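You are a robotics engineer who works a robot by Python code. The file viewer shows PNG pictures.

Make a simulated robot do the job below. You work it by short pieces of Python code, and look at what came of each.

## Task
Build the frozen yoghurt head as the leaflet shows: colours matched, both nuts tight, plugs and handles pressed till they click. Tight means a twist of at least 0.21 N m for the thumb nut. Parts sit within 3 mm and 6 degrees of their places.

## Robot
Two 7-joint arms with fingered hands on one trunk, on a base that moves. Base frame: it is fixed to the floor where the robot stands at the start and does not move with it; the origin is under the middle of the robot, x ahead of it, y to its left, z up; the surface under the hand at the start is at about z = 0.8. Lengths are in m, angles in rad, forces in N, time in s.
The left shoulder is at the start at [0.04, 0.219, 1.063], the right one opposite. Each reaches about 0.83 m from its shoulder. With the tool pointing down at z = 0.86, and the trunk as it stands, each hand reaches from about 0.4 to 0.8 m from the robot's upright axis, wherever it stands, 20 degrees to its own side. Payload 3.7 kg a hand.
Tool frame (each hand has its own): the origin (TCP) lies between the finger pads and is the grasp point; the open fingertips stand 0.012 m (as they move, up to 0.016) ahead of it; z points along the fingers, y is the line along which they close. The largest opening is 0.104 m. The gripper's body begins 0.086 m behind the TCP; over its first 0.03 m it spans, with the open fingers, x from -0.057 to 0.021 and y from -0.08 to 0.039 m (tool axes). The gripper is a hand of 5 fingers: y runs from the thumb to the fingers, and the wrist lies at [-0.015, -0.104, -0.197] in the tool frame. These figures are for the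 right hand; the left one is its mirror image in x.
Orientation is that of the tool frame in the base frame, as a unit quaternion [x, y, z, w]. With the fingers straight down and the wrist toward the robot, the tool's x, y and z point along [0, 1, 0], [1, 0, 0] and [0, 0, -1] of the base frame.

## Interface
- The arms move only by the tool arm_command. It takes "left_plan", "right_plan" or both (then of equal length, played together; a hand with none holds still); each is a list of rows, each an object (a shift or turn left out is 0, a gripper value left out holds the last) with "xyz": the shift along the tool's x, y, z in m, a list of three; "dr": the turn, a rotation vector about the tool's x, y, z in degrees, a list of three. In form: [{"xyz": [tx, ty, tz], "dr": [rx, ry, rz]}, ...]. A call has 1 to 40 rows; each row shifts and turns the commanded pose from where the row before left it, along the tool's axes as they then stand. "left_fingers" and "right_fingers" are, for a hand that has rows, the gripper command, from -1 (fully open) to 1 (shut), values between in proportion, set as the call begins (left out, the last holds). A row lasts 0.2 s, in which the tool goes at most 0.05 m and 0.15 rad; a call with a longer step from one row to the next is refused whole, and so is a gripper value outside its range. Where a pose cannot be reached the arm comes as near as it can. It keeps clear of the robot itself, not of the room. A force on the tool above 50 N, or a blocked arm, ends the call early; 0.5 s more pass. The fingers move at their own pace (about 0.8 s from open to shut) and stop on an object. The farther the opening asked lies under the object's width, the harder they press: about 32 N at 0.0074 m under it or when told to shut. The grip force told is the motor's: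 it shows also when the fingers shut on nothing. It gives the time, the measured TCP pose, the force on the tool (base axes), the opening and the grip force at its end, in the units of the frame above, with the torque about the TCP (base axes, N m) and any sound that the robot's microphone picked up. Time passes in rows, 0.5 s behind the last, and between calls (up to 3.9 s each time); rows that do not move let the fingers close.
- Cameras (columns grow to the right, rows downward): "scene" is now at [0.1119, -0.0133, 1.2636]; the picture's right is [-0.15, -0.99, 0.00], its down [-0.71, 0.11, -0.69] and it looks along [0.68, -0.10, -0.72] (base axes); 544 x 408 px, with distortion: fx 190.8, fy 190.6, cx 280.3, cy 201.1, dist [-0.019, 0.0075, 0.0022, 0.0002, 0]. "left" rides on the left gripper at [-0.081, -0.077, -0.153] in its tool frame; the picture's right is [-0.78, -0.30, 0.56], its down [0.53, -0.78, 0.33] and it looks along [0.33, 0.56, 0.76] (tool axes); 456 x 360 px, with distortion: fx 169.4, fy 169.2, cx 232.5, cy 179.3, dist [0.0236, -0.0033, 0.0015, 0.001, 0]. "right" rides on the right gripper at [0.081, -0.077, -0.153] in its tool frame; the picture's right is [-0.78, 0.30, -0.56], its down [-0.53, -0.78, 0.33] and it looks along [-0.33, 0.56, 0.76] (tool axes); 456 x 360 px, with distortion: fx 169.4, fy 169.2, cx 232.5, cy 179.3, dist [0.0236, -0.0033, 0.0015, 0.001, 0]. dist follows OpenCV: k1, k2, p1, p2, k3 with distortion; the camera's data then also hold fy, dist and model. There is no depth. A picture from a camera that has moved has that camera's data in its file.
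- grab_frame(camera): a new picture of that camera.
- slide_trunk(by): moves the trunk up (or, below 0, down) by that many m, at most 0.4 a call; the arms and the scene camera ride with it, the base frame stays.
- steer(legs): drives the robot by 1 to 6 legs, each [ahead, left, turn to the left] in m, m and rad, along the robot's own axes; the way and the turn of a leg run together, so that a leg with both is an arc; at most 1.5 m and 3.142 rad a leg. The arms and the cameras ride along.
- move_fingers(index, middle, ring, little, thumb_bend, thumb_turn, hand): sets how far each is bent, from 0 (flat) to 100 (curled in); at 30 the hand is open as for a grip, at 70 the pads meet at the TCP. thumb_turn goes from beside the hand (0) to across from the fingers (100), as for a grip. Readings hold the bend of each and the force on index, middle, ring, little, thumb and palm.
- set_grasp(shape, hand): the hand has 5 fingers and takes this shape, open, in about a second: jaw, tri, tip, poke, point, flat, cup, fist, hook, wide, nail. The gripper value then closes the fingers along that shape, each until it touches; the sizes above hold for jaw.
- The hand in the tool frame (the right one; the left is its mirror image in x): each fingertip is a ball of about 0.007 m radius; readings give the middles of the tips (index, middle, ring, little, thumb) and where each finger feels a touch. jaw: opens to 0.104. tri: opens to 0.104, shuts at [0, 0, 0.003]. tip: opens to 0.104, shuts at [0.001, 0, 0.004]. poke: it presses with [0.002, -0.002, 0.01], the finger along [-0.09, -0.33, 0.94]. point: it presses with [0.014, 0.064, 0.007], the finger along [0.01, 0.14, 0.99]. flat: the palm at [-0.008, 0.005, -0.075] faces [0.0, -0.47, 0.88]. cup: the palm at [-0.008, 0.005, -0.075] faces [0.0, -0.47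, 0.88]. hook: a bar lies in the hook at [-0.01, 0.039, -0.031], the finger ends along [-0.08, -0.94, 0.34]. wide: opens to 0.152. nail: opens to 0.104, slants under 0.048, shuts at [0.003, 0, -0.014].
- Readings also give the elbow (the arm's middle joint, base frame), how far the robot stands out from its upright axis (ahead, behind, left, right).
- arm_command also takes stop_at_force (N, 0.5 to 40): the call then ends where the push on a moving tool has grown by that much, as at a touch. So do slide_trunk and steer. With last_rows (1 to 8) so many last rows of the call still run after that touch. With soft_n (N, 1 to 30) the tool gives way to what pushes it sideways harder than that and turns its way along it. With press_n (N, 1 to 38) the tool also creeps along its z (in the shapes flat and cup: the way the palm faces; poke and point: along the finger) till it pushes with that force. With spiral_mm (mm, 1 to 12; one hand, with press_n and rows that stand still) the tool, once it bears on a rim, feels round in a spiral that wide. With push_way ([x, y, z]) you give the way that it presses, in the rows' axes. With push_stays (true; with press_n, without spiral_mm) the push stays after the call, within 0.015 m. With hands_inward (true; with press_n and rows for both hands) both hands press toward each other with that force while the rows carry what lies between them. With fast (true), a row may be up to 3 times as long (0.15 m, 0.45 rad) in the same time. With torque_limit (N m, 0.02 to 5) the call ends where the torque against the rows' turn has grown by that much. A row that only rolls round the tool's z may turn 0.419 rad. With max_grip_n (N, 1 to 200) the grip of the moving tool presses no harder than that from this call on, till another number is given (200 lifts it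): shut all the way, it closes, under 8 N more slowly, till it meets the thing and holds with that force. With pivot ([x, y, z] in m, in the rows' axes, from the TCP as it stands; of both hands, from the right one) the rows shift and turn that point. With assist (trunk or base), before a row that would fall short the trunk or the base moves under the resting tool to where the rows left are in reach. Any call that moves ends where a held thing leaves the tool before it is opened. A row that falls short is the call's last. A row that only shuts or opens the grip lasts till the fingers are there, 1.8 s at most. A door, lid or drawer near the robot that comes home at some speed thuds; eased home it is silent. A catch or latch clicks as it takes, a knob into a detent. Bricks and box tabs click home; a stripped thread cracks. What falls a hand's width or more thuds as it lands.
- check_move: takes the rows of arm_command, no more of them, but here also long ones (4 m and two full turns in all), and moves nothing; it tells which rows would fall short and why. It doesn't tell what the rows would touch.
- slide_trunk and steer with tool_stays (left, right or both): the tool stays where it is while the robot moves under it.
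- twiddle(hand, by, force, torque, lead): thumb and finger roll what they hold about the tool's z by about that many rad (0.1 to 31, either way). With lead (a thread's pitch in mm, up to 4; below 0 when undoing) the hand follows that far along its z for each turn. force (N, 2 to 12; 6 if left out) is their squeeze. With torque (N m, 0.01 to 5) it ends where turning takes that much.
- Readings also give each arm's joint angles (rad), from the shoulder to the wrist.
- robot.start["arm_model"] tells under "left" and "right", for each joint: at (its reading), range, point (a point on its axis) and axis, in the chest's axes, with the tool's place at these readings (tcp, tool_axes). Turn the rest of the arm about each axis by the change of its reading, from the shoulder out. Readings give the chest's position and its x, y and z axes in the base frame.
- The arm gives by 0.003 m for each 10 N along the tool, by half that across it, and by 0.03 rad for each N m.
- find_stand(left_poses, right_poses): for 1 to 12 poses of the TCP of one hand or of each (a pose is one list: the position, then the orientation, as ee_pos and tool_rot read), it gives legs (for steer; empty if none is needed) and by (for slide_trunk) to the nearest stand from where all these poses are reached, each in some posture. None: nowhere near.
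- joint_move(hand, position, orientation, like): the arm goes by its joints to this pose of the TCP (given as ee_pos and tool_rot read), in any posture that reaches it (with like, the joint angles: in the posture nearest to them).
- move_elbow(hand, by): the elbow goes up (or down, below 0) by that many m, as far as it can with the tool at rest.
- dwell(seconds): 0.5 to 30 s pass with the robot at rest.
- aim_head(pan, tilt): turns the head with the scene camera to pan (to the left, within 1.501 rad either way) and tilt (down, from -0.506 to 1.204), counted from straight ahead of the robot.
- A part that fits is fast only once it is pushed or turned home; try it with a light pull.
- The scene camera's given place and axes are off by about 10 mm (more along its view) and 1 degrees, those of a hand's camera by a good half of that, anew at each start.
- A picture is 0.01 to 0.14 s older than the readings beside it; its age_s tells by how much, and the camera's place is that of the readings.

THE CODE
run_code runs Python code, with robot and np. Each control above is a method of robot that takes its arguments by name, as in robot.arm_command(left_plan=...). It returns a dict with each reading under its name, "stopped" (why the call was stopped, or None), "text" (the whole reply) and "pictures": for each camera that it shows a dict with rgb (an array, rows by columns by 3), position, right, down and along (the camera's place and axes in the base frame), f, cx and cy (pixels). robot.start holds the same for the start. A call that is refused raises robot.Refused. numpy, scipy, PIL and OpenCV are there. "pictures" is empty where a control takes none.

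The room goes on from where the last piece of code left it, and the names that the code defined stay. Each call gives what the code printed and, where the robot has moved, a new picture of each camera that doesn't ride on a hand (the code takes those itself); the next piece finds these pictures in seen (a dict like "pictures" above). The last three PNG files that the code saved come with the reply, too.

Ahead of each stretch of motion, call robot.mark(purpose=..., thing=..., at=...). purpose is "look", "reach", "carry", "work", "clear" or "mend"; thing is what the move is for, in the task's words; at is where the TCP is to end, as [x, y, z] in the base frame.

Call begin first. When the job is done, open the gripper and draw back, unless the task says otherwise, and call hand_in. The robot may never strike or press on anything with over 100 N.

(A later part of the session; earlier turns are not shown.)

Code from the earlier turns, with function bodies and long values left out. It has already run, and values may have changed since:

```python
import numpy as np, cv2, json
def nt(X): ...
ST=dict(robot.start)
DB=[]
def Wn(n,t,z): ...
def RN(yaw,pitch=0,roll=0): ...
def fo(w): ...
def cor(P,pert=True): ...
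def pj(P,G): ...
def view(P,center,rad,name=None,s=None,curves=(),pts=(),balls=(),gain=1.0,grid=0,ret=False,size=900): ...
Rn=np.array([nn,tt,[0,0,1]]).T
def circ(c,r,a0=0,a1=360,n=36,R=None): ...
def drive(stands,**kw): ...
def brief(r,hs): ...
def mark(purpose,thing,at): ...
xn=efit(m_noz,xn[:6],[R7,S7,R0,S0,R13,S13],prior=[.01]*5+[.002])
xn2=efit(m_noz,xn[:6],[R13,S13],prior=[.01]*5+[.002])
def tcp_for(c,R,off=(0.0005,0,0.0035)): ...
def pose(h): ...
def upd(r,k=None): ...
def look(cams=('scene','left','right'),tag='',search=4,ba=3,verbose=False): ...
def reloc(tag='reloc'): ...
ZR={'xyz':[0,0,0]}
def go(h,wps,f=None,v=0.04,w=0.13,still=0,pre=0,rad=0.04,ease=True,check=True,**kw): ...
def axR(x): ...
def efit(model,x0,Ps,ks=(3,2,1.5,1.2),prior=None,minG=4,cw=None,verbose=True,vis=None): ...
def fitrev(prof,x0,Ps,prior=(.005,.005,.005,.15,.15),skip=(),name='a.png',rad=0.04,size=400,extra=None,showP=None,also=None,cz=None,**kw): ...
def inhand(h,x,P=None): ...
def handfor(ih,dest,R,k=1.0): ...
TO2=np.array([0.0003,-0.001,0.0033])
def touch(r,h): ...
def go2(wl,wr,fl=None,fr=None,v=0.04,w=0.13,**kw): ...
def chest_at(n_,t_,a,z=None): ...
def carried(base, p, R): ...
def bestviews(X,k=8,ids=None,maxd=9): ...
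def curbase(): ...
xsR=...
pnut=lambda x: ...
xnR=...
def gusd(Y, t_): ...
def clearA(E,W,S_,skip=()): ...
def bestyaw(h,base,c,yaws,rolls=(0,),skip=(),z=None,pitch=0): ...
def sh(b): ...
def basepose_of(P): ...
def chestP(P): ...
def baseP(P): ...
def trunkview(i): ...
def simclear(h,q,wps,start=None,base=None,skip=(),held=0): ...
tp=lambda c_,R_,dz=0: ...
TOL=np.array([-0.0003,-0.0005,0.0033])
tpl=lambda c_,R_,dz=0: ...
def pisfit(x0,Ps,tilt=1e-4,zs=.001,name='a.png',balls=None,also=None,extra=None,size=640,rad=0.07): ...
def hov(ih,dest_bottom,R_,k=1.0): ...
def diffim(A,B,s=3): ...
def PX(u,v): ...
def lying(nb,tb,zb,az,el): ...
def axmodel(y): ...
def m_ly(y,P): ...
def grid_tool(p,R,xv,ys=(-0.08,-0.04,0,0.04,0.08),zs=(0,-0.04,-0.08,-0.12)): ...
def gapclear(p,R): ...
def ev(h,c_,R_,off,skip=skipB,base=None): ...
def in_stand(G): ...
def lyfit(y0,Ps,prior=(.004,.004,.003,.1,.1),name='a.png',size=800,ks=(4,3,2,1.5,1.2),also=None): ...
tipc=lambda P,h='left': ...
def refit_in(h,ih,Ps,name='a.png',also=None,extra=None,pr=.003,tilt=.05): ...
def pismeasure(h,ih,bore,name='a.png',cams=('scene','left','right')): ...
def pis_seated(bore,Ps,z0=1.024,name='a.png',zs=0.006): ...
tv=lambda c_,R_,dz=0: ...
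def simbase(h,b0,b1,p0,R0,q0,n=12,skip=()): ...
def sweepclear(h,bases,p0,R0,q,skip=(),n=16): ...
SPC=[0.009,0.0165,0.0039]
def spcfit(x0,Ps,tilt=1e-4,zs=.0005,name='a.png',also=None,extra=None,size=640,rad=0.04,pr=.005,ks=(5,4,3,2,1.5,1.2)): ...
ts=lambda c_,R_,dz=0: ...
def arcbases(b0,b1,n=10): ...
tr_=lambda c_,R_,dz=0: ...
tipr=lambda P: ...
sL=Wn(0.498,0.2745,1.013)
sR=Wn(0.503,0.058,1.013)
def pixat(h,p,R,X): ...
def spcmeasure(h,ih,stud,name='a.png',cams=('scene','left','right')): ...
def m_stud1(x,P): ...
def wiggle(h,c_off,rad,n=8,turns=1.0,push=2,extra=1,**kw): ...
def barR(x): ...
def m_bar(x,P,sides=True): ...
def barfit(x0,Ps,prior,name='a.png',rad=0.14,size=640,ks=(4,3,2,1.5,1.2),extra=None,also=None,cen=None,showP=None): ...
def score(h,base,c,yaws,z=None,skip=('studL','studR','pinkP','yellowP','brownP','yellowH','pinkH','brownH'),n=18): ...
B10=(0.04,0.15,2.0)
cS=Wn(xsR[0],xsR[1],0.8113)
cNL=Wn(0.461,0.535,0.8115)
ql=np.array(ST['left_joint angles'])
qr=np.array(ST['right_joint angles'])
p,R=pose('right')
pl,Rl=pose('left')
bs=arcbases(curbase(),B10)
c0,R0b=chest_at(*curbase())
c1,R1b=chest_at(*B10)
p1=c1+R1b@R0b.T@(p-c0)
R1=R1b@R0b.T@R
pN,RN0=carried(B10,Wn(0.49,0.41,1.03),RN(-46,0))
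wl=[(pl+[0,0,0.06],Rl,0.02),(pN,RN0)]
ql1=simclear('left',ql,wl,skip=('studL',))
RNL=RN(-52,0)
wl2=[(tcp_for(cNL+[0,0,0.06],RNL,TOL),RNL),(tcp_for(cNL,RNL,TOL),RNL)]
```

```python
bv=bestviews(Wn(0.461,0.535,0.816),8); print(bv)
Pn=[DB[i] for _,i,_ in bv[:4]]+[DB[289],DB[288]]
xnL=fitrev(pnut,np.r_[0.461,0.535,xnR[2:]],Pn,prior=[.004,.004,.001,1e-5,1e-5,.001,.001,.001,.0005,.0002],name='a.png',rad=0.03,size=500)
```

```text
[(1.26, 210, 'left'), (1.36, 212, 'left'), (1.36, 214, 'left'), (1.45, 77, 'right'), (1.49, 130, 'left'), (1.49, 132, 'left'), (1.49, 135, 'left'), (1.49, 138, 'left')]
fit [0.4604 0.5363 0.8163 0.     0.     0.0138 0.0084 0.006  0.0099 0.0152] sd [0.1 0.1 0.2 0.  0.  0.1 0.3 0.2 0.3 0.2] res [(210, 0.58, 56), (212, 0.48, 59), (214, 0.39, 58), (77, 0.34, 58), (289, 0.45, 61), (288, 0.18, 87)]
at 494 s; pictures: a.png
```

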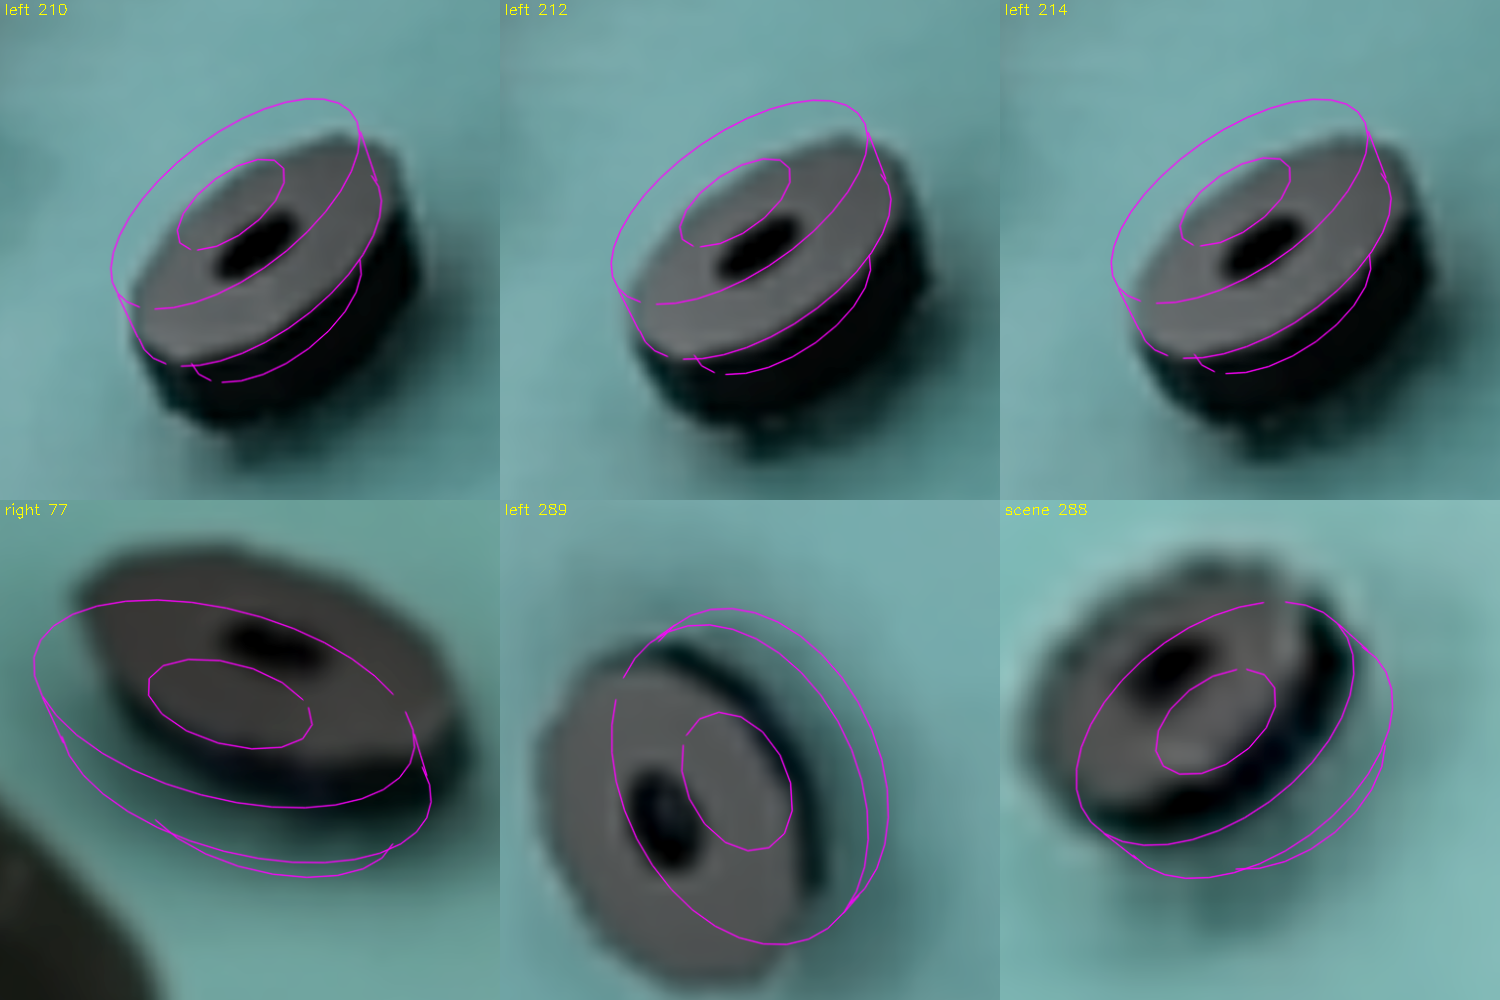

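```python
P=DB[289]; Q=cor(P); uv0=pj(Q,Wn(*xnL[:3])); d_=np.linalg.norm(Q['position']-Wn(*xnL[:3])); print(uv0,d_)
g=cv2.GaussianBlur(P['rgb'].astype(np.float32).mean(2),(0,0),1.0); u0,v0=int(uv0[0]),int(uv0[1])
best=None
for dn in np.arange(-0.012,0.0121,0.001):
    for dt in np.arange(-0.012,0.0121,0.001):
        s=0
        for P_ in Pn:
            Q=cor(P_); g=P_['rgb'].astype(np.float32).mean(2); c=Wn(0.461+dn,0.535+dt,0.8162)
            f=lambda X:np.mean([cv2.getRectSubPix(g,(1,1),tuple(float(a) for a in u))[0,0] for u in np.atleast_2d(pj(Q,X))])
            s+=f(circ(c,0.0015,0,300,6))-f(circ(c,0.008,0,330,12))
        if best is None or s<best[0]: best=(s,dn,dt)
print(best)
xnL=fitrev(pnut,np.r_[0.461+best[1],0.535+best[2],xnR[2:]],Pn,prior=[.002,.002,.001,1e-5,1e-5,.001,.001,.001,.0005,.0002],name='a.png',rad=0.03,size=500)
```

```text
[289.6266 312.4787] 0.3855405031477321
(np.float32(-382.11826), np.float64(0.006000000000000016), np.float64(0.009000000000000018))
fit [0.4664 0.5443 0.8161 0.     0.     0.0146 0.0102 0.0043 0.01   0.0151] sd [0.1 0.1 0.1 0.  0.  0.1 0.2 0.1 0.3 0.2] res [(210, 0.22, 92), (212, 0.14, 92), (214, 0.19, 92), (77, 0.74, 67), (289, 0.13, 82), (288, 0.09, 88)]
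at 494 s; pictures: a.png
```

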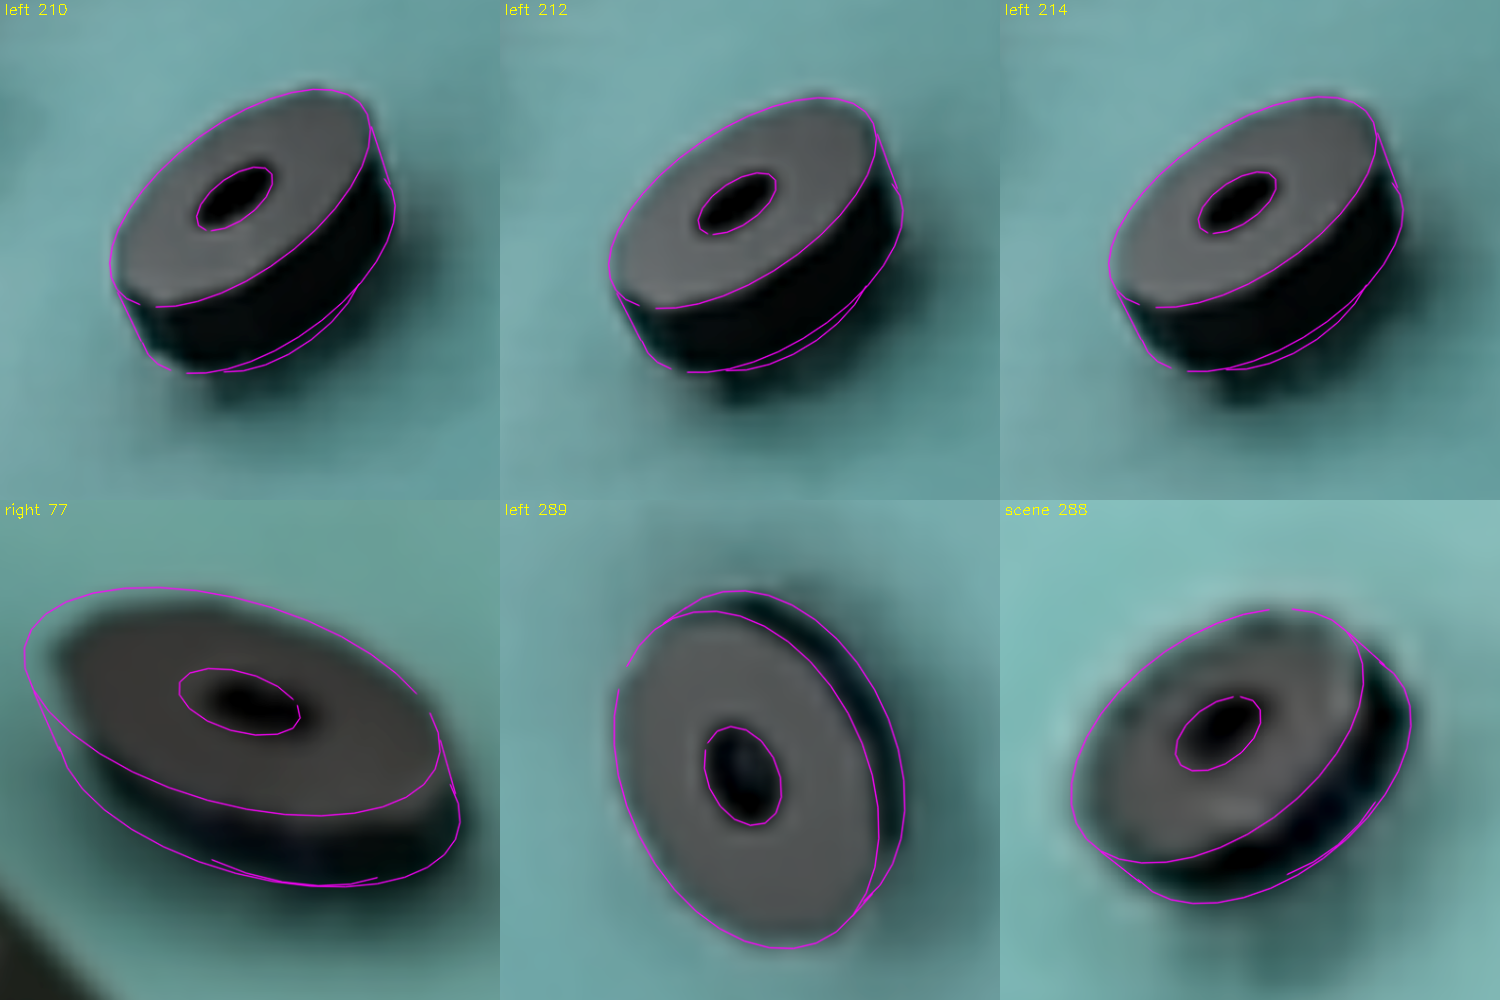

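```python
NUT=xnL[5:].copy(); print(TOL,TO2)
cNL=Wn(xnL[0],xnL[1],0.8112); RS=RN(15,0)
mark('reach','right spacer',cS)
r=upd(robot.set_grasp(shape='tip',hand='left'))
ql=np.array(ST['left_joint angles']); qr=np.array(ST['right_joint angles'])
wl=[(tcp_for(cNL+[0,0,0.075],RNL,TOL),RNL,0.03),(tcp_for(cNL+[0,0,0.028],RNL,TOL),RNL)]
wr=[(Wn(0.55,-0.10,1.03),RN(32,6)),ts(cS,RS,0.09)+(0.03,),ts(cS,RS,0.028)]
simclear('left',ql,wl); simclear('right',qr,wr)
r=go2(wl,wr,fl=fo(0.046),fr=fo(0.030),v=0.035)
Ps=look()
xs_=spcfit(xsR,[Ps[0],Ps[2]],name='a.png',also=tipr,pr=.002)
xn_=fitrev(pnut,xnL,[Ps[0],Ps[1]],prior=[.002,.002,.0005,1e-5,1e-5]+[1e-5]*5,name='b.png',rad=0.04,size=640,also=tipc)
print('spacer in tool',inhand('right',xs_)[0],'nut in tool',inhand('left',xn_)[0]); print(ST['left_fingertips'],ST['right_fingertips'])
```

```text
[-0.0003 -0.0005  0.0033] [ 0.0003 -0.001   0.0033]
  j2max 1.37 err 0.000 marg j4 0.58 hand table 0.054 arm table 0.188 end [0.71, 1.33, -0.95, 1.61, 1.9, -0.9, -0.93]
  j2max 1.22 err 0.000 marg j4 0.12 hand table 0.054 arm table 0.189 end [1.25, 1.04, -1.5, 1.36, 1.37, -0.69, 0.14]
t=498.8 stopped: None | 
  left nt [0.467  0.5437 0.8428] F [0.1, -0.7, -0.6] M [0.01, 0.0, 0.0] w 0.0453 gf 0.0 ff [0.1, 0.0, 0.1, 0.0, 0.0, 0.0]
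  right nt [ 0.6307 -0.2067  0.8424] F [0.8, 0.2, -0.1] M [0.0, -0.01, -0.01] w 0.031 gf 0.1 ff [0.0, 0.0, 0.0, 0.0, 0.0, 0.0]
  q [ 0.71  1.34 -0.93  1.63  1.88 -0.91 -0.9 ] [ 1.22  1.06 -1.45  1.38  1.36 -0.71  0.13]
imgs [('scene', 291, 111), ('left', 292, 36), ('right', 293, 8)] [('l', [0.4666, 0.5428, 0.8425]), ('r', [0.6305, -0.2073, 0.8422])]
fit [ 0.6286 -0.2062  0.8189 -0.     -0.      0.009   0.0165  0.0039] sd [0.3 0.2 0.5 0.1 0.1 0.  0.  0. ] res [(291, 0.19, 71), (293, 0.11, 66)]
fit [0.4661 0.5445 0.8156 0.     0.     0.0146 0.0102 0.0043 0.01   0.0151] sd [0.2 0.1 0.3 0.  0.  0.  0.  0.  0.  0. ] res [(291, 0.14, 90), (292, 0.14, 72)]
spacer in tool [ 0.0015 -0.0015  0.0233] nut in tool [ 0.0007 -0.0017  0.0269]
[[0.0, 0.0302, 0.0034], [0.0087, -0.0036, -0.0476], [0.0248, -0.0068, -0.0554], [0.0362, -0.0083, -0.0609], [0.0004, -0.0305, 0.0033]] [[0.0073, 0.0218, 0.0033], [-0.0092, 0.0223, 0.0035], [-0.0249, -0.0074, -0.0557], [-0.0357, -0.0082, -0.0613], [-0.0003, -0.0237, 0.0028]]
at 499 s; pictures: scene, a.png, b.png
```

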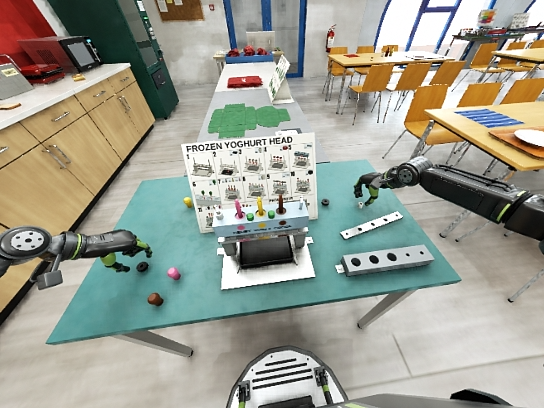

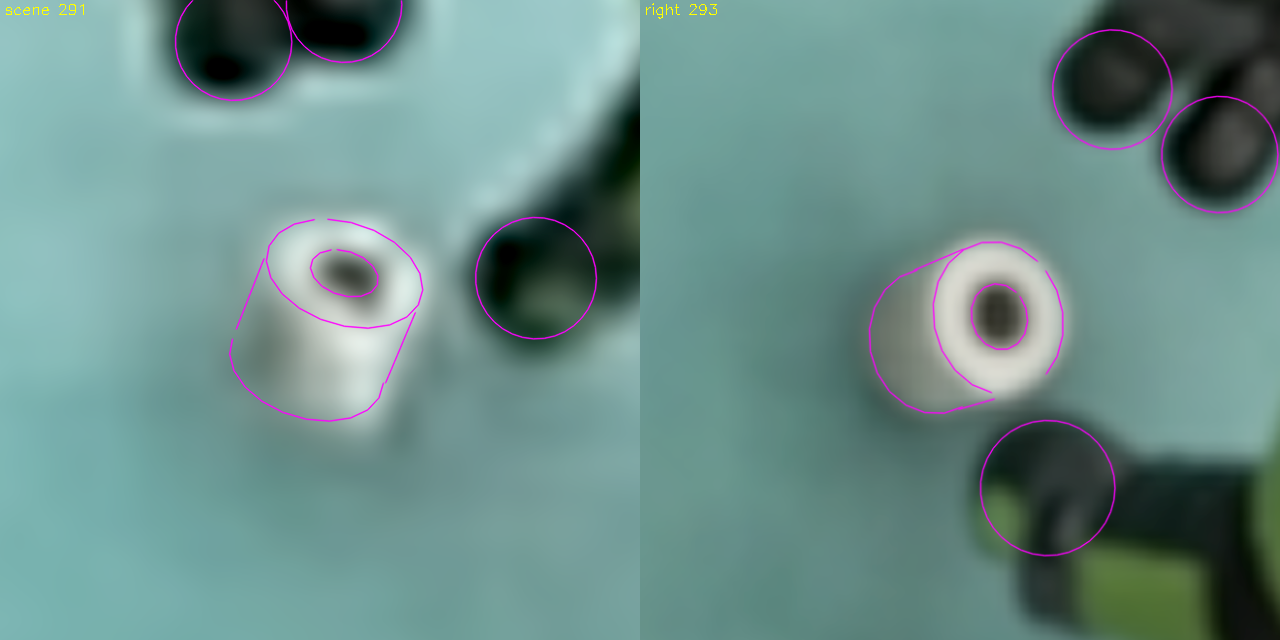

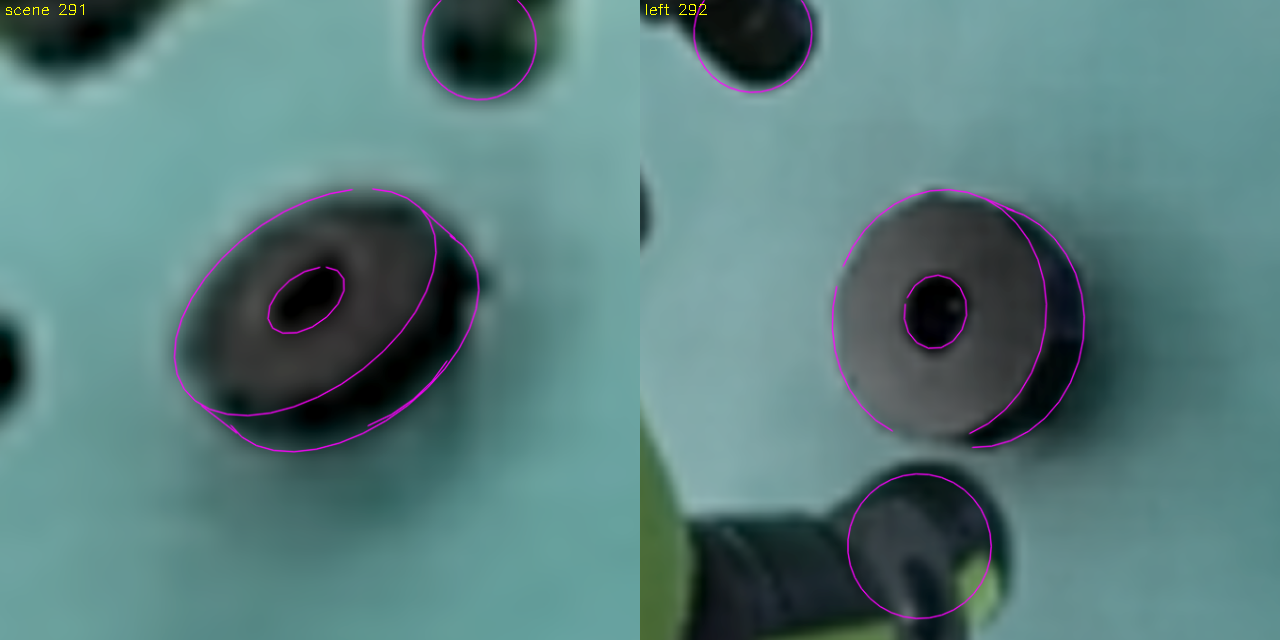

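```python
cS=Wn(xs_[0],xs_[1],0.8113); cNL=Wn(xn_[0],xn_[1],0.8110); ONL=np.array([0.0001,-0.0002,0.0033])
Rl=pose('left')[1]; Rr=pose('right')[1]
r=go2([(tcp_for(cNL,RNL,ONL),RNL)],[(tcp_for(cS,RS,np.array([-0.0005,-0.001,0.0033])),RS)],v=0.009)
r=robot.arm_command(left_plan=[ZR]*6,right_plan=[ZR]*6,left_fingers=1,right_fingers=1,max_grip_n=10); upd(r); brief(r,['left','right']); print(touch(r,'left'),touch(r,'right')); print(r['left_fingertips'],r['right_fingertips'])
```

```text
t=500.8 stopped: None | 
  left nt [0.4663 0.5448 0.8148] F [0.6, -0.3, 0.1] M [-0.02, 0.0, -0.03] w 0.0453 gf 0.0 ff [0.0, 0.1, 0.1, 0.0, 0.0, 0.0]
  right nt [ 0.6296 -0.2052  0.815 ] F [0.5, -0.5, 0.8] M [0.01, 0.03, -0.03] w 0.031 gf 0.1 ff [0.1, 0.1, 0.1, 0.0, 0.0, 0.0]
  q [ 0.67  1.31 -0.94  1.59  1.89 -0.88 -0.96] [ 1.22  1.04 -1.51  1.35  1.35 -0.65  0.14]
t=503.1 stopped: None | 
  left nt [0.4664 0.545  0.8148] F [-0.3, 0.3, 0.6] M [0.04, -0.02, 0.01] w 0.025 gf 4.1 ff [4.0, 0.0, 0.0, 0.1, 4.1, 0.0]
  right nt [ 0.6296 -0.2051  0.8151] F [0.3, -0.1, -0.4] M [0.0, -0.02, -0.02] w 0.0095 gf 7.3 ff [4.2, 2.0, 0.1, 0.0, 5.8, 0.0]
['left_touch: [[0.001, 0.0145, 0.0037], -, -, -, [0.0007, -0.0149, 0.0034]]'] ['right_touch: [[0.0075, 0.0062, 0.0037], [-0.005, 0.0065, 0.0043], -, -, [0.0, -0.0078, 0.0027]]']
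[[-0.0001, 0.0189, 0.0043], [0.0086, -0.0027, -0.0566], [0.0244, -0.0053, -0.0631], [0.0358, -0.0072, -0.0688], [0.0, -0.021, 0.0036]] [[0.0106, 0.0101, 0.0039], [-0.0092, 0.0101, 0.0033], [-0.0247, -0.0066, -0.0633], [-0.037, -0.0065, -0.0692], [-0.0012, -0.0144, 0.0034]]
at 503 s; pictures: scene
```

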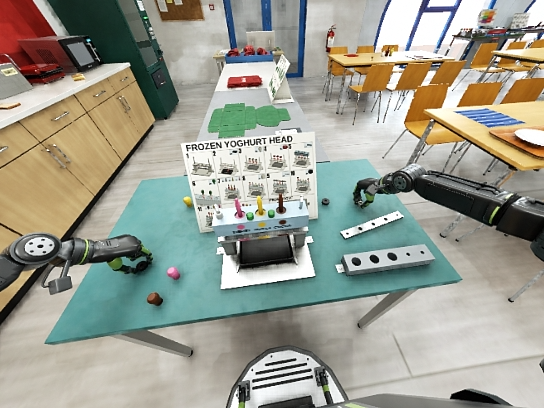

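```python
Ps=look()
print({k:v for k,v in robot.grab_frame(camera='left').items() if k in('left_finger forces','left_gripper_force','left_grip_width','right_finger forces','right_gripper_force')})
xs_=spcfit(xs_,[Ps[0],Ps[2]],name='a.png',also=tipr,pr=.001,tilt=.03)
xn_=fitrev(pnut,xn_,[Ps[0],Ps[1]],prior=[.001,.001,.0005,.03,.03]+[1e-5]*5,name='b.png',rad=0.04,size=640,also=tipc)
print('spacer in tool',inhand('right',xs_),'nut in tool',inhand('left',xn_))
```

```text
imgs [('scene', 294, 110), ('left', 295, 24), ('right', 296, 2)] [('l', [0.4663, 0.5438, 0.8148]), ('r', [0.63, -0.2054, 0.8149])]
{}
fit [ 0.6305 -0.2053  0.8191 -0.0039  0.0033  0.009   0.0165  0.0039] sd [ 0.3  0.3  0.5 24.  25.2  0.   0.   0. ] res [(294, 0.22, 39), (296, 0.12, 40)]
fit [ 0.4674  0.5443  0.8157 -0.0057  0.0104  0.0146  0.0102  0.0043  0.01    0.0151] sd [ 0.3  0.2  0.4 22.5 18.7  0.   0.   0.   0.   0. ] res [(294, 0.09, 61), (295, 0.17, 61)]
spacer in tool (array([ 0.    ,  0.0005, -0.0042]), array([ 0.0013,  0.0019, -1.    ])) nut in tool (array([ 0.0012,  0.0003, -0.0009]), array([ 0.0082,  0.0017, -1.    ]))
at 503 s; pictures: a.png, b.png
```

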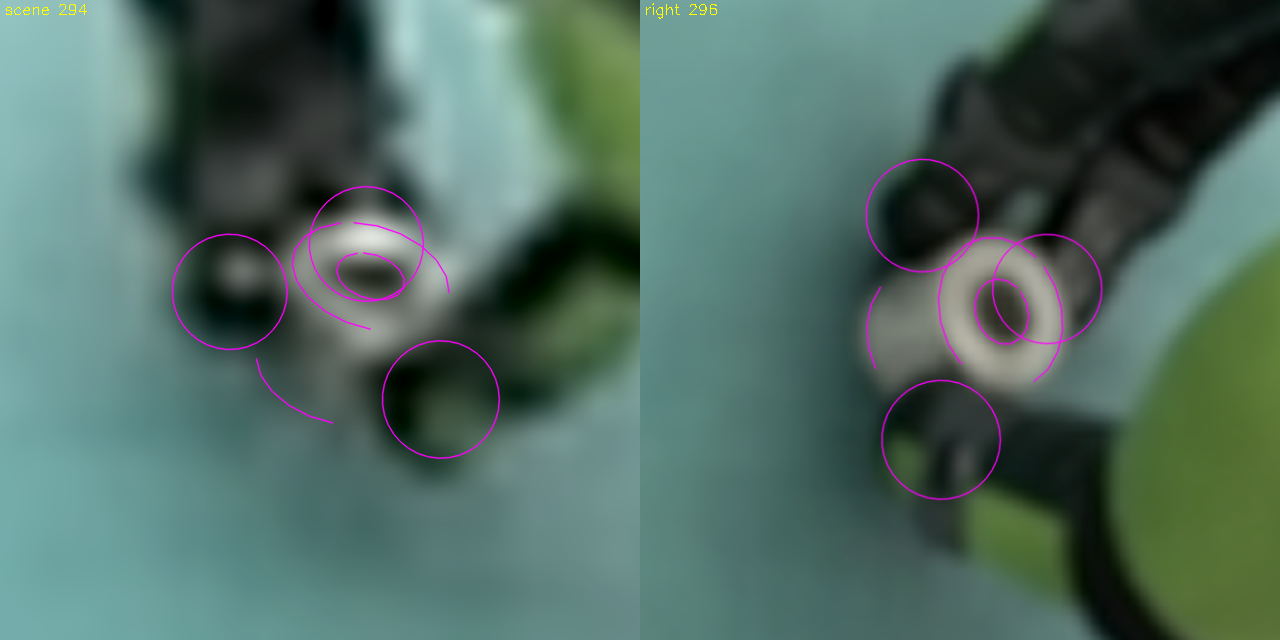

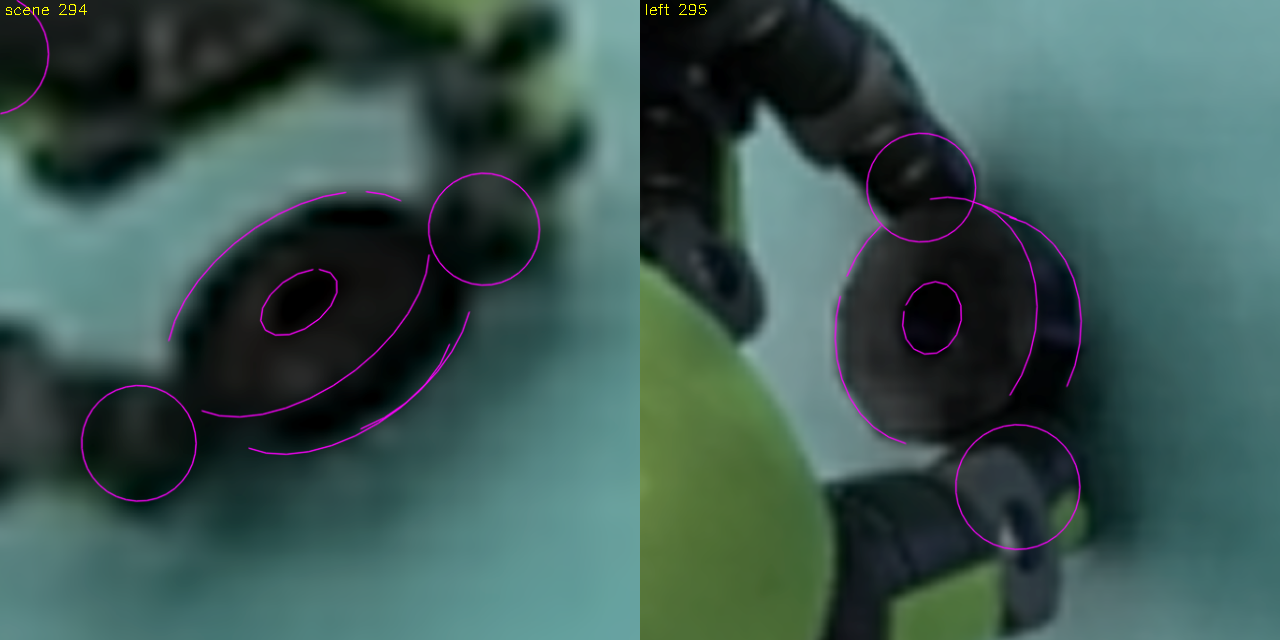

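```python
ihR=inhand('right',xs_); ihN=inhand('left',xn_)
mark('carry','right spacer',sR+[0,0,0.02])
pl,Rl=pose('left'); p,R=pose('right')
r=go2([(pl+[0,0,0.02],Rl)],[(p+[0,0,0.02],R)],v=0.01); print(touch(r,'left'),touch(r,'right')); print(r['left_fingertips'])
Ps=look(('left','right'))
pl,Rl=pose('left'); xn_=fitrev(pnut,np.r_[nt(pl+Rl@ihN[0]),0,0,NUT],[Ps[0]],prior=[.001,.001,.001,.05,.05]+[1e-5]*5,name='b.png',rad=0.04,size=640,also=tipc); print(inhand('left',xn_))
```

```text
t=504.2 stopped: None | 
  left nt [0.4671 0.5437 0.8345] F [0.2, -1.0, -0.1] M [-0.01, -0.01, -0.02] w 0.0246 gf 4.1 ff [4.0, 0.0, 0.0, 0.0, 4.2, 0.0]
  right nt [ 0.6301 -0.2052  0.8349] F [-0.1, 0.2, 0.3] M [-0.03, -0.01, 0.0] w 0.0095 gf 6.8 ff [4.9, 2.3, 0.1, 0.0, 6.2, 0.0]
  q [ 0.69  1.33 -0.92  1.62  1.89 -0.91 -0.92] [ 1.24  1.05 -1.49  1.37  1.36 -0.7   0.15]
['left_touch: [[0.0009, 0.0138, 0.004], -, -, -, [0.0013, -0.0152, 0.0027]]'] ['right_touch: [[0.0063, 0.006, 0.0037], [-0.0057, 0.007, 0.0042], -, -, [-0.0002, -0.0091, 0.0025]]']
[[-0.0001, 0.0189, 0.0043], [0.0086, -0.0027, -0.0566], [0.0251, -0.0047, -0.0643], [0.0358, -0.0072, -0.0688], [0.0, -0.021, 0.0036]]
imgs [('left', 297, 35), ('right', 298, 5)] [('l', [0.467, 0.5439, 0.8338]), ('r', [0.6304, -0.2054, 0.8351])]
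fit [ 0.4683  0.5446  0.8346 -0.0028  0.0008  0.0146  0.0102  0.0043  0.01    0.0151] sd [ 0.5  0.2  0.7 29.3 25.2  0.   0.   0.   0.   0. ] res [(297, 0.15, 60)]
(array([ 0.0014,  0.0002, -0.0007]), array([-0.001 , -0.0012, -1.    ]))
at 504 s; pictures: scene, b.png
```

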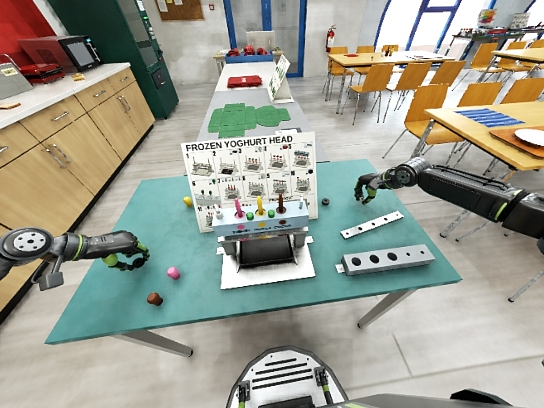

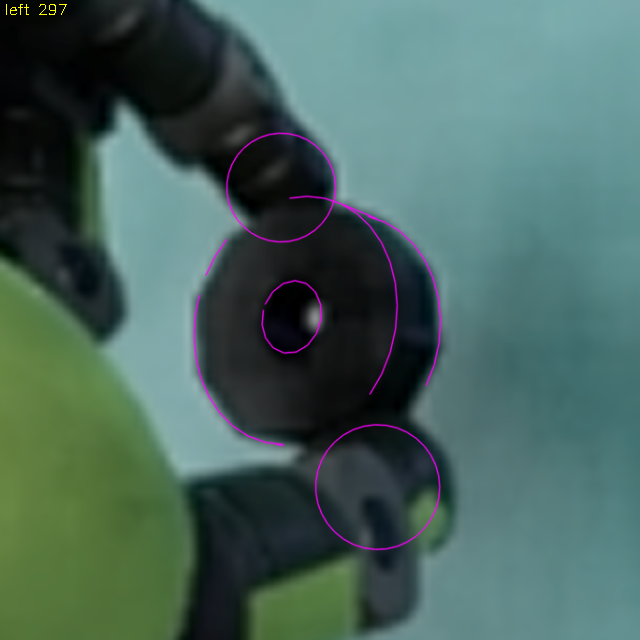

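```python
qr=np.array(ST['right_joint angles']); p,R=pose('right')
sR=Wn(0.5028,0.0585,1.013)
for yaw in (15,30):
    RR_=RN(yaw,0); tg=handfor(ihR,sR+[0,0,0.0165+0.007],RR_)
    wr=[(Wn(0.61,-0.17,0.93),RS),(tg[0]+Rn@np.array([0.012,-0.06,0.03]),tg[1],0.03),(tg[0]+[0,0,0.018],tg[1],0.012),tg]
    simclear('right',qr,wr+[(tg[0]-[0,0,0.05],tg[1])],skip=('studR',))
RR_=RN(25,0); tg=handfor(ihR,sR+[0,0,0.0165+0.007],RR_)
wr=[(Wn(0.61,-0.17,0.93),RS),(tg[0]+Rn@np.array([0.012,-0.06,0.03]),tg[1],0.03),(tg[0]+[0,0,0.018],tg[1],0.012),tg]
r=go('right',wr,v=0.03); print(touch(r,'right'),touch(r,'left'),r['left_finger forces'],r['left_fingertips'])
Ps=look(('left',))
pl,Rl=pose('left'); xn_=fitrev(pnut,np.r_[nt(pl+Rl@ihN[0]),0,0,NUT],[Ps[0]],prior=[.001,.001,.001,.05,.05]+[1e-5]*5,name='b.png',rad=0.04,size=640,also=tipc); print(inhand('left',xn_))
```

```text
j2max 1.11 err 0.000 marg j4 0.39 hand blk 0.028 arm brownP 0.153 end [1.55, 0.76, -1.48, 2.13, 1.01, -1.37, 1.17]
  j2max 1.11 err 0.000 marg j4 0.42 hand blk 0.028 arm brownP 0.159 end [1.54, 0.83, -1.46, 2.09, 1.13, -1.2, 0.84]
t=507.6 stopped: None | 
  right nt [0.5034 0.0581 1.0325] F [-0.1, -1.0, 0.1] M [-0.02, -0.02, 0.01] w 0.0113 gf 7.4 ff [5.6, 2.9, 0.1, 0.0, 6.2, 0.0]
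   err mm [ 2.  -0.5  0.5] deg [-0.2  0.  -0.1] q [ 1.64  0.81 -1.4   2.09  1.22 -1.33  0.91]
['right_touch: [[0.0059, 0.0051, 0.0044], [-0.0051, 0.0071, 0.0031], -, -, [0.0008, -0.0088, 0.0028]]'] ['left_touch: [[0.0015, 0.0146, 0.0039], -, -, -, [0.0005, -0.0147, 0.0032]]'] [4.1, 0.0, 0.0, 0.1, 4.1, 0.0] [[-0.0001, 0.0189, 0.0043], [0.0086, -0.0027, -0.0566], [0.0251, -0.0047, -0.0643], [0.0358, -0.0072, -0.0688], [0.0, -0.021, 0.0036]]
imgs [('left', 299, 31)] [('l', [0.4671, 0.5441, 0.8337])]
fit [ 0.4684  0.5448  0.8345 -0.0043 -0.0009  0.0146  0.0102  0.0043  0.01    0.0151] sd [ 0.5  0.2  0.7 29.  25.9  0.   0.   0.   0.   0. ] res [(299, 0.19, 61)]
(array([ 0.0015,  0.0002, -0.0008]), array([-0.0016, -0.0027, -1.    ]))
at 508 s; pictures: scene, b.png
```

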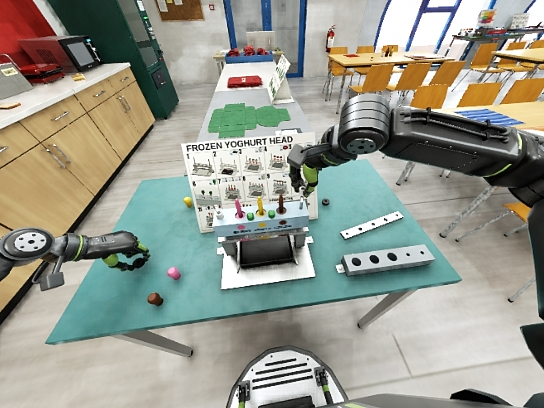

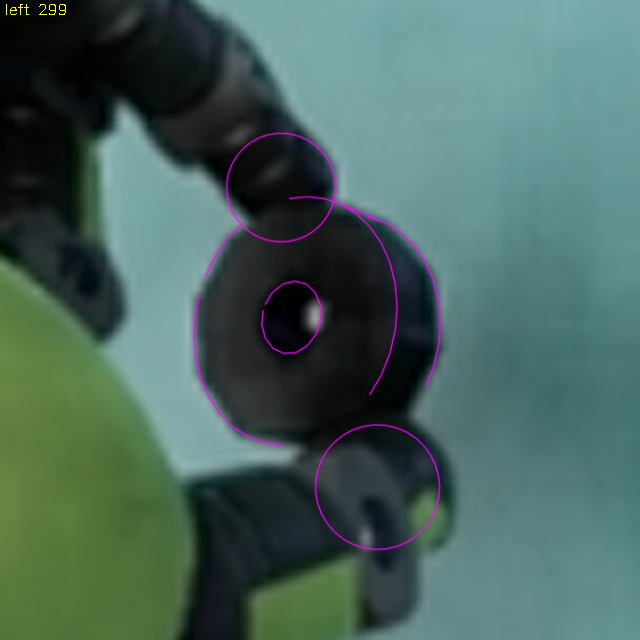

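```python
ihN=inhand('left',xn_); ql=np.array(ST['left_joint angles']); pl,Rl=pose('left')
OBSL=(Wn(0.485,0.355,1.035),RN(-58,8))
print(pixat('left',*OBSL,sR),pixat('left',*OBSL,sL))
wl=[(Wn(0.48,0.50,0.93),RNL),OBSL]
simclear('left',ql,wl)
mark('carry','left thumb nut',OBSL[0])
r=go('left',wl,v=0.028); print(touch(r,'left'))
mark('carry','right spacer',sR-[0,0,0.03])
x,st,ihR2,Ps=spcmeasure('right',ihR,sR); print(ihR2)
xstR=efit(m_stud1,np.r_[nt(st)[:2],0.0038],Ps,ks=(3,2,1.5,1.2),prior=[.002,.002,.0003]); print(nt(st))
```

```text
(array([268.,  58.]), 0.383) (array([247., 159.]), 0.226)
  j2max 1.34 err 0.000 marg j4 0.56 hand table 0.045 arm table 0.179 end [1.13, 1.08, -0.83, 1.95, 1.7, -1.21, -0.25]
t=510.6 stopped: None | 
  left nt [0.4843 0.3555 1.0353] F [0.4, -0.2, -0.5] M [-0.01, 0.0, -0.01] w 0.0246 gf 4.0 ff [4.0, 0.0, 0.0, 0.0, 4.0, 0.0]
   err mm [-1.4  0.9  0.5] deg [ 0.2 -0.2 -0.2] q [ 1.16  1.08 -0.85  1.97  1.7  -1.2  -0.23]
['left_touch: [[0.002, 0.0152, 0.0035], -, -, -, [0.0012, -0.015, 0.0027]]']
imgs [('scene', 300, 89), ('left', 301, 70), ('right', 302, 100)] [('l', [0.4838, 0.3554, 1.0354]), ('r', [0.5038, 0.058, 1.0329])]
fit [ 0.4999  0.1677  0.9667 -0.0005  0.      0.0196] sd [0.1 0.1 0.2 1.4 1.6 1. ] res [(300, 0.22, 269), (301, 0.21, 271), (302, 0.24, 242)]
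fit [ 0.5039  0.058   1.0365 -0.011   0.0028  0.009   0.0165  0.0039] sd [ 0.3  0.2  0.3 26.2 31.5  0.   0.   0. ] res [(300, 0.11, 36), (301, 0.18, 38), (302, 0.24, 35)]
bottom - stud top mm [ 1.3 -1.7  7.1] tilt [-0.011   0.0028]
(array([-0.    ,  0.0001, -0.0036]), array([ 0.0087,  0.0084, -0.9999]))
fit [0.5016 0.0586 0.004 ] sd [0.3 0.2 0.1] res [(300, 0.11, 32), (301, 0.13, 32), (302, 0.18, 32)]
[0.5025 0.0595 1.0129]
at 511 s; pictures: scene, a.png
```

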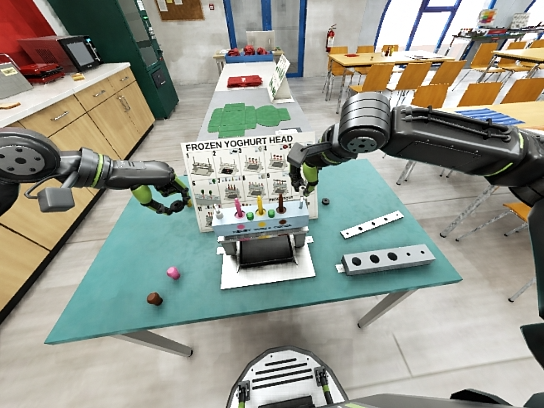

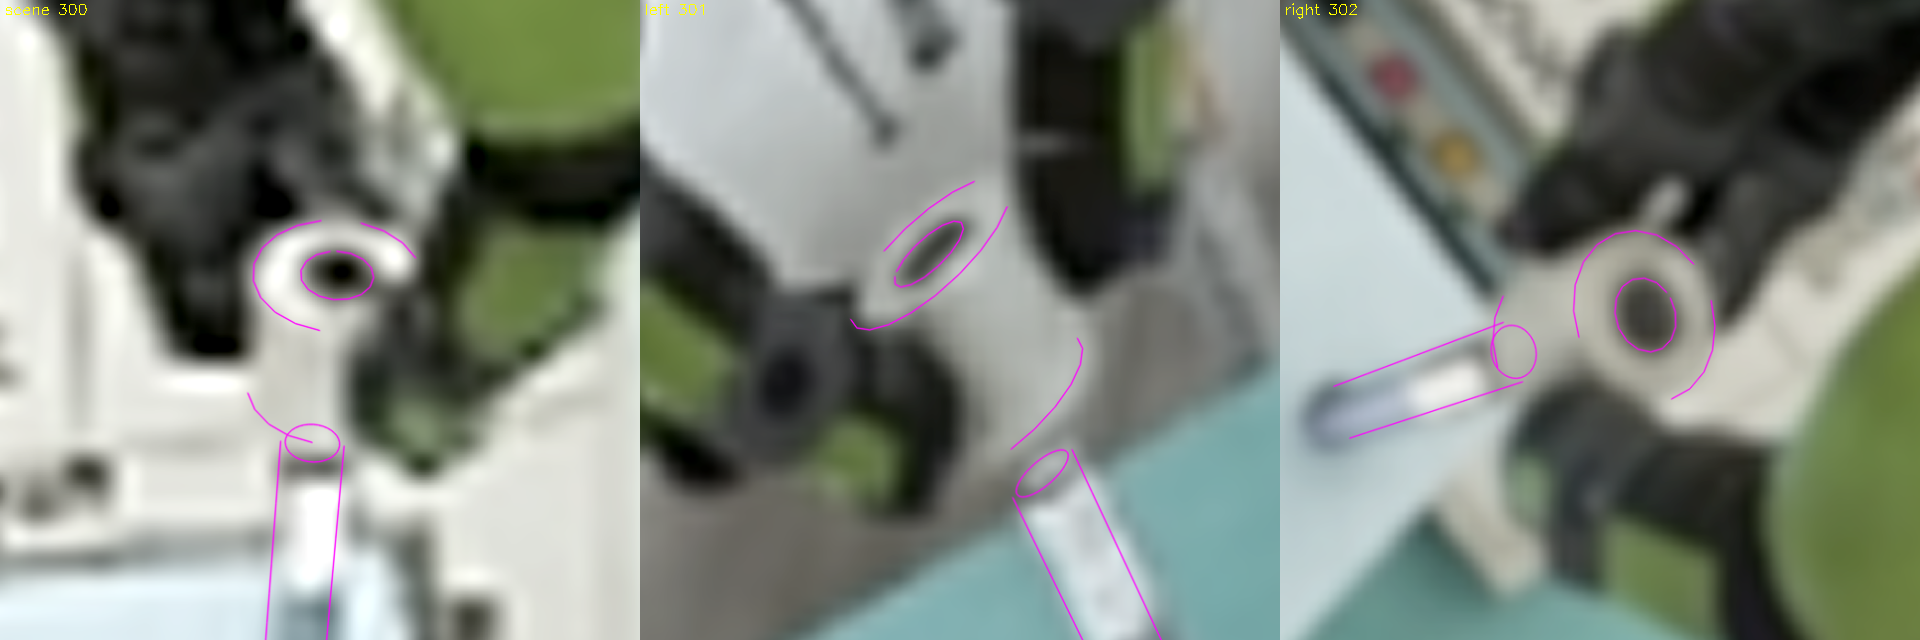

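```python
ihR=ihR2; p,R=pose('right'); d=Rn@np.array([-0.0019,0.0011,0])
r=go('right',[(p+d+[0,0,-0.004],R,0.001),(p+d+[0,0,-0.0505],R)],v=0.004,stop_at_force=2.8); print(touch(r,'right'))
p,R=pose('right'); print('spacer bottom',nt(p+R@(ihR[0]-ihR[1]*SPC[1])))
```

```text
t=513.0 stopped: stopped in row 9 (right hand): the force on the tool changed by as much as was asked; the commanded pose now lies on the row's line, as far along as the tool got | 
  right nt [0.5023 0.0593 1.0082] F [0.0, 0.4, 0.6] M [0.02, 0.0, 0.02] w 0.0105 gf 8.0 ff [6.7, 4.0, 0.0, 0.0, 7.7, 0.0]
   err mm [ 0.3  0.3 25.8] deg [ 0.1 -0.  -0.1] q [ 1.6   0.82 -1.44  2.11  1.15 -1.29  0.94]
['right_touch: [[0.0058, 0.0064, 0.0048], [-0.0044, 0.0055, 0.0047], -, -, [0.0018, -0.0086, 0.0029]]']
spacer bottom [0.5023 0.0592 0.9953]
at 513 s; pictures: scene
```

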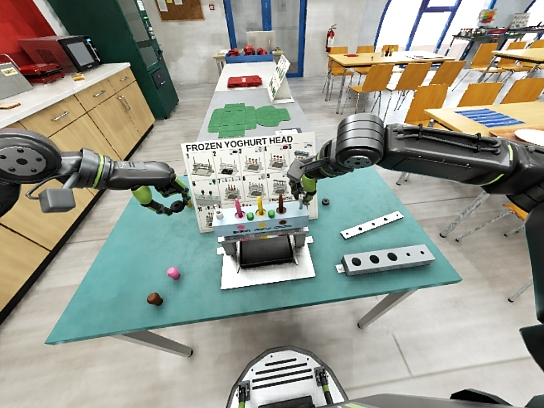

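```python
mark('work','right spacer',Wn(0.502,0.059,0.981))
r=wiggle('right',(-0.0002,-0.0001),0.0008)
Ps=look(); p,R=pose('right')
x=spcfit(np.r_[nt(p+R@(ihR[0]+[0,0,-0.001])),0,0],Ps,tilt=.02,zs=.003,pr=.001,name='a.png',rad=0.035,also=lambda P:m_stud1(xstR,P),ks=(4,3,2,1.5,1.2,1.2))
print(nt(Wn(*x[:3])-axR(x)[:,2]*SPC[1]),inhand('right',x))
```

```text
t=515.3 stopped: None | 
  right nt [0.5028 0.0592 1.0017] F [0.1, 0.3, -0.2] M [-0.01, 0.0, 0.02] w 0.0105 gf 6.9 ff [5.0, 2.9, 0.0, 0.0, 5.7, 0.0]
  moved mm [ 0.6 -0.2 -6.5] None
imgs [('scene', 303, 94), ('left', 304, 68), ('right', 305, 93)] [('l', [0.4841, 0.355, 1.0354]), ('r', [0.5019, 0.0589, 1.0013])]
fit [ 0.5009  0.0592  1.0051 -0.0107 -0.0013  0.009   0.0165  0.0039] sd [ 0.3  0.3  0.4 18.  17.5  0.   0.   0. ] res [(303, 0.26, 39), (304, 0.44, 41), (305, 0.46, 38)]
[0.501  0.059  0.9886] (array([ 0.0007, -0.0008, -0.0038]), array([ 0.0112,  0.0044, -0.9999]))
at 515 s; pictures: scene, a.png
```

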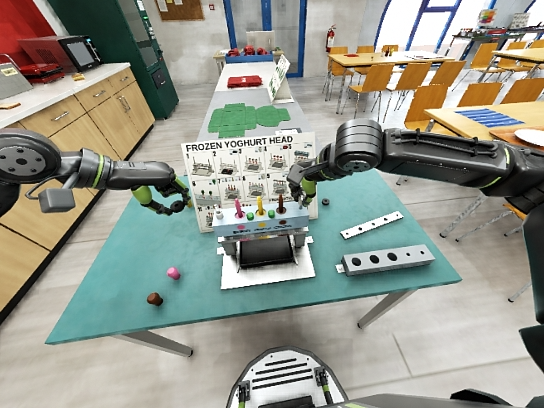

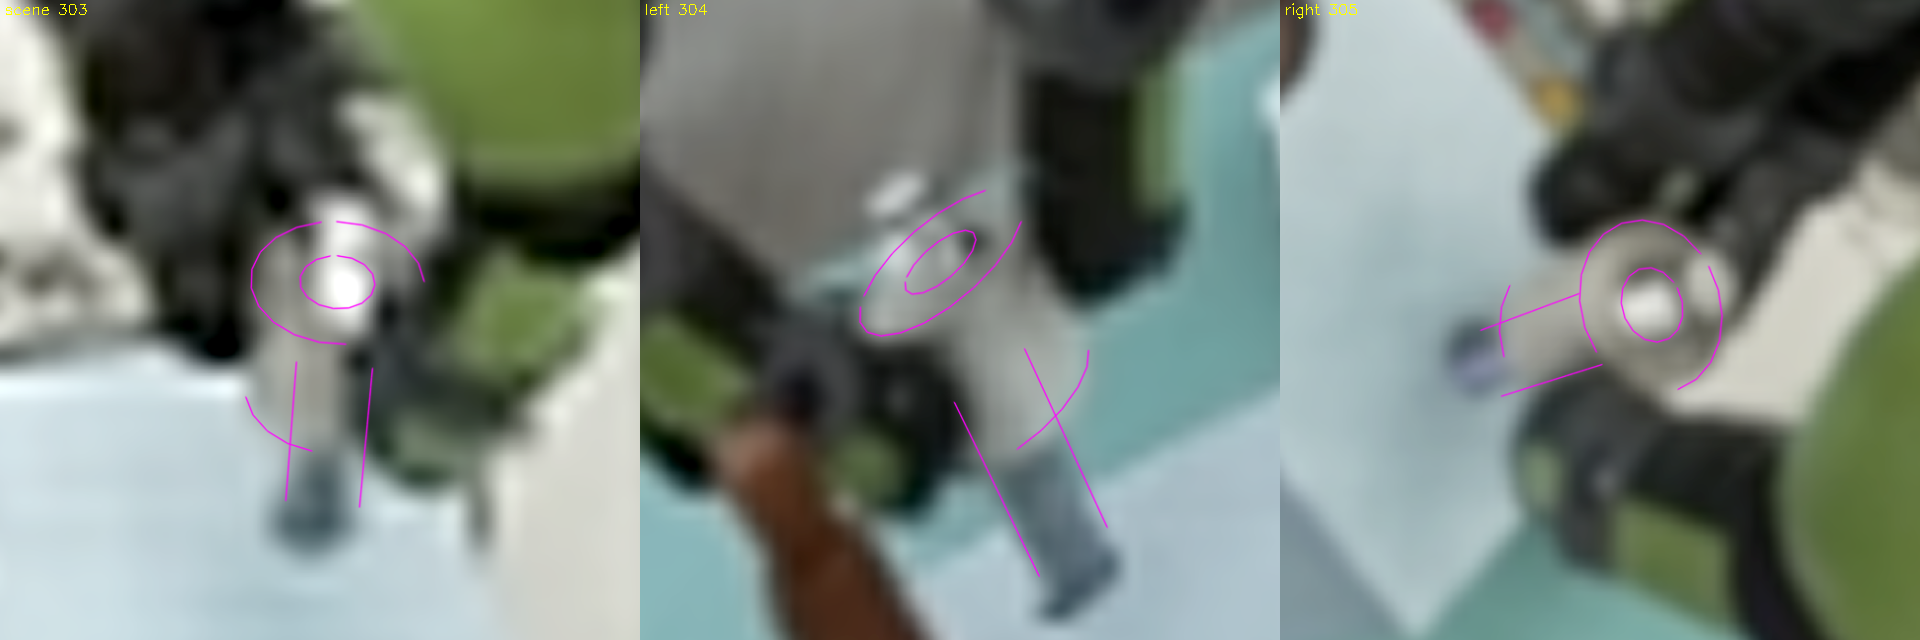

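```python
p,R=pose('right')
r=go('right',[(p+Rn@np.array([0,0,-0.020]),R)],v=0.005,stop_at_force=3)
mark('clear','right spacer',pose('right')[0]+[0,0,0.06])
r=go('right',[],f=fo(0.032),still=3); print(touch(r,'right'))
Ps=look(); x=spcfit(np.r_[0.5018,0.059,0.9835,0,0],Ps,tilt=.02,zs=.003,pr=.001,name='a.png',rad=0.035,ks=(3,2,1.5,1.2,1.2))
view(DB[294],Wn(0.45,-0.2,0.83),70,'b.png',grid=10)
```

```text
t=517.1 stopped: None | 
  right nt [0.5018 0.0589 0.981 ] F [0.0, -0.8, 0.0] M [-0.04, -0.02, -0.02] w 0.0104 gf 7.3 ff [5.0, 2.8, 0.0, 0.1, 5.9, 0.0]
   err mm [-0.2  0.  -0.5] deg [ 0.  -0.  -0.1] q [ 1.54  0.82 -1.46  2.12  1.08 -1.26  0.96]
t=518.7 stopped: None | 
  right nt [0.5017 0.0588 0.9809] F [0.4, 0.4, -0.2] M [0.01, 0.02, 0.02] w 0.0306 gf 0.0 ff [0.1, 0.0, 0.0, 0.0, 0.0, 0.0]
[]
imgs [('scene', 306, 100), ('left', 307, 69), ('right', 308, 84)] [('l', [0.4843, 0.3549, 1.0354]), ('r', [0.5016, 0.0587, 0.981])]
fit [ 0.5016  0.0586  0.984  -0.0084  0.0039  0.009   0.0165  0.0039] sd [ 0.2  0.2  0.3 15.4 16.4  0.   0.   0. ] res [(306, 0.51, 66), (307, 0.26, 71), (308, 0.4, 67)]
b.png img 294 x0,y0,s 312 171 6
at 519 s; pictures: scene, a.png, b.png
```

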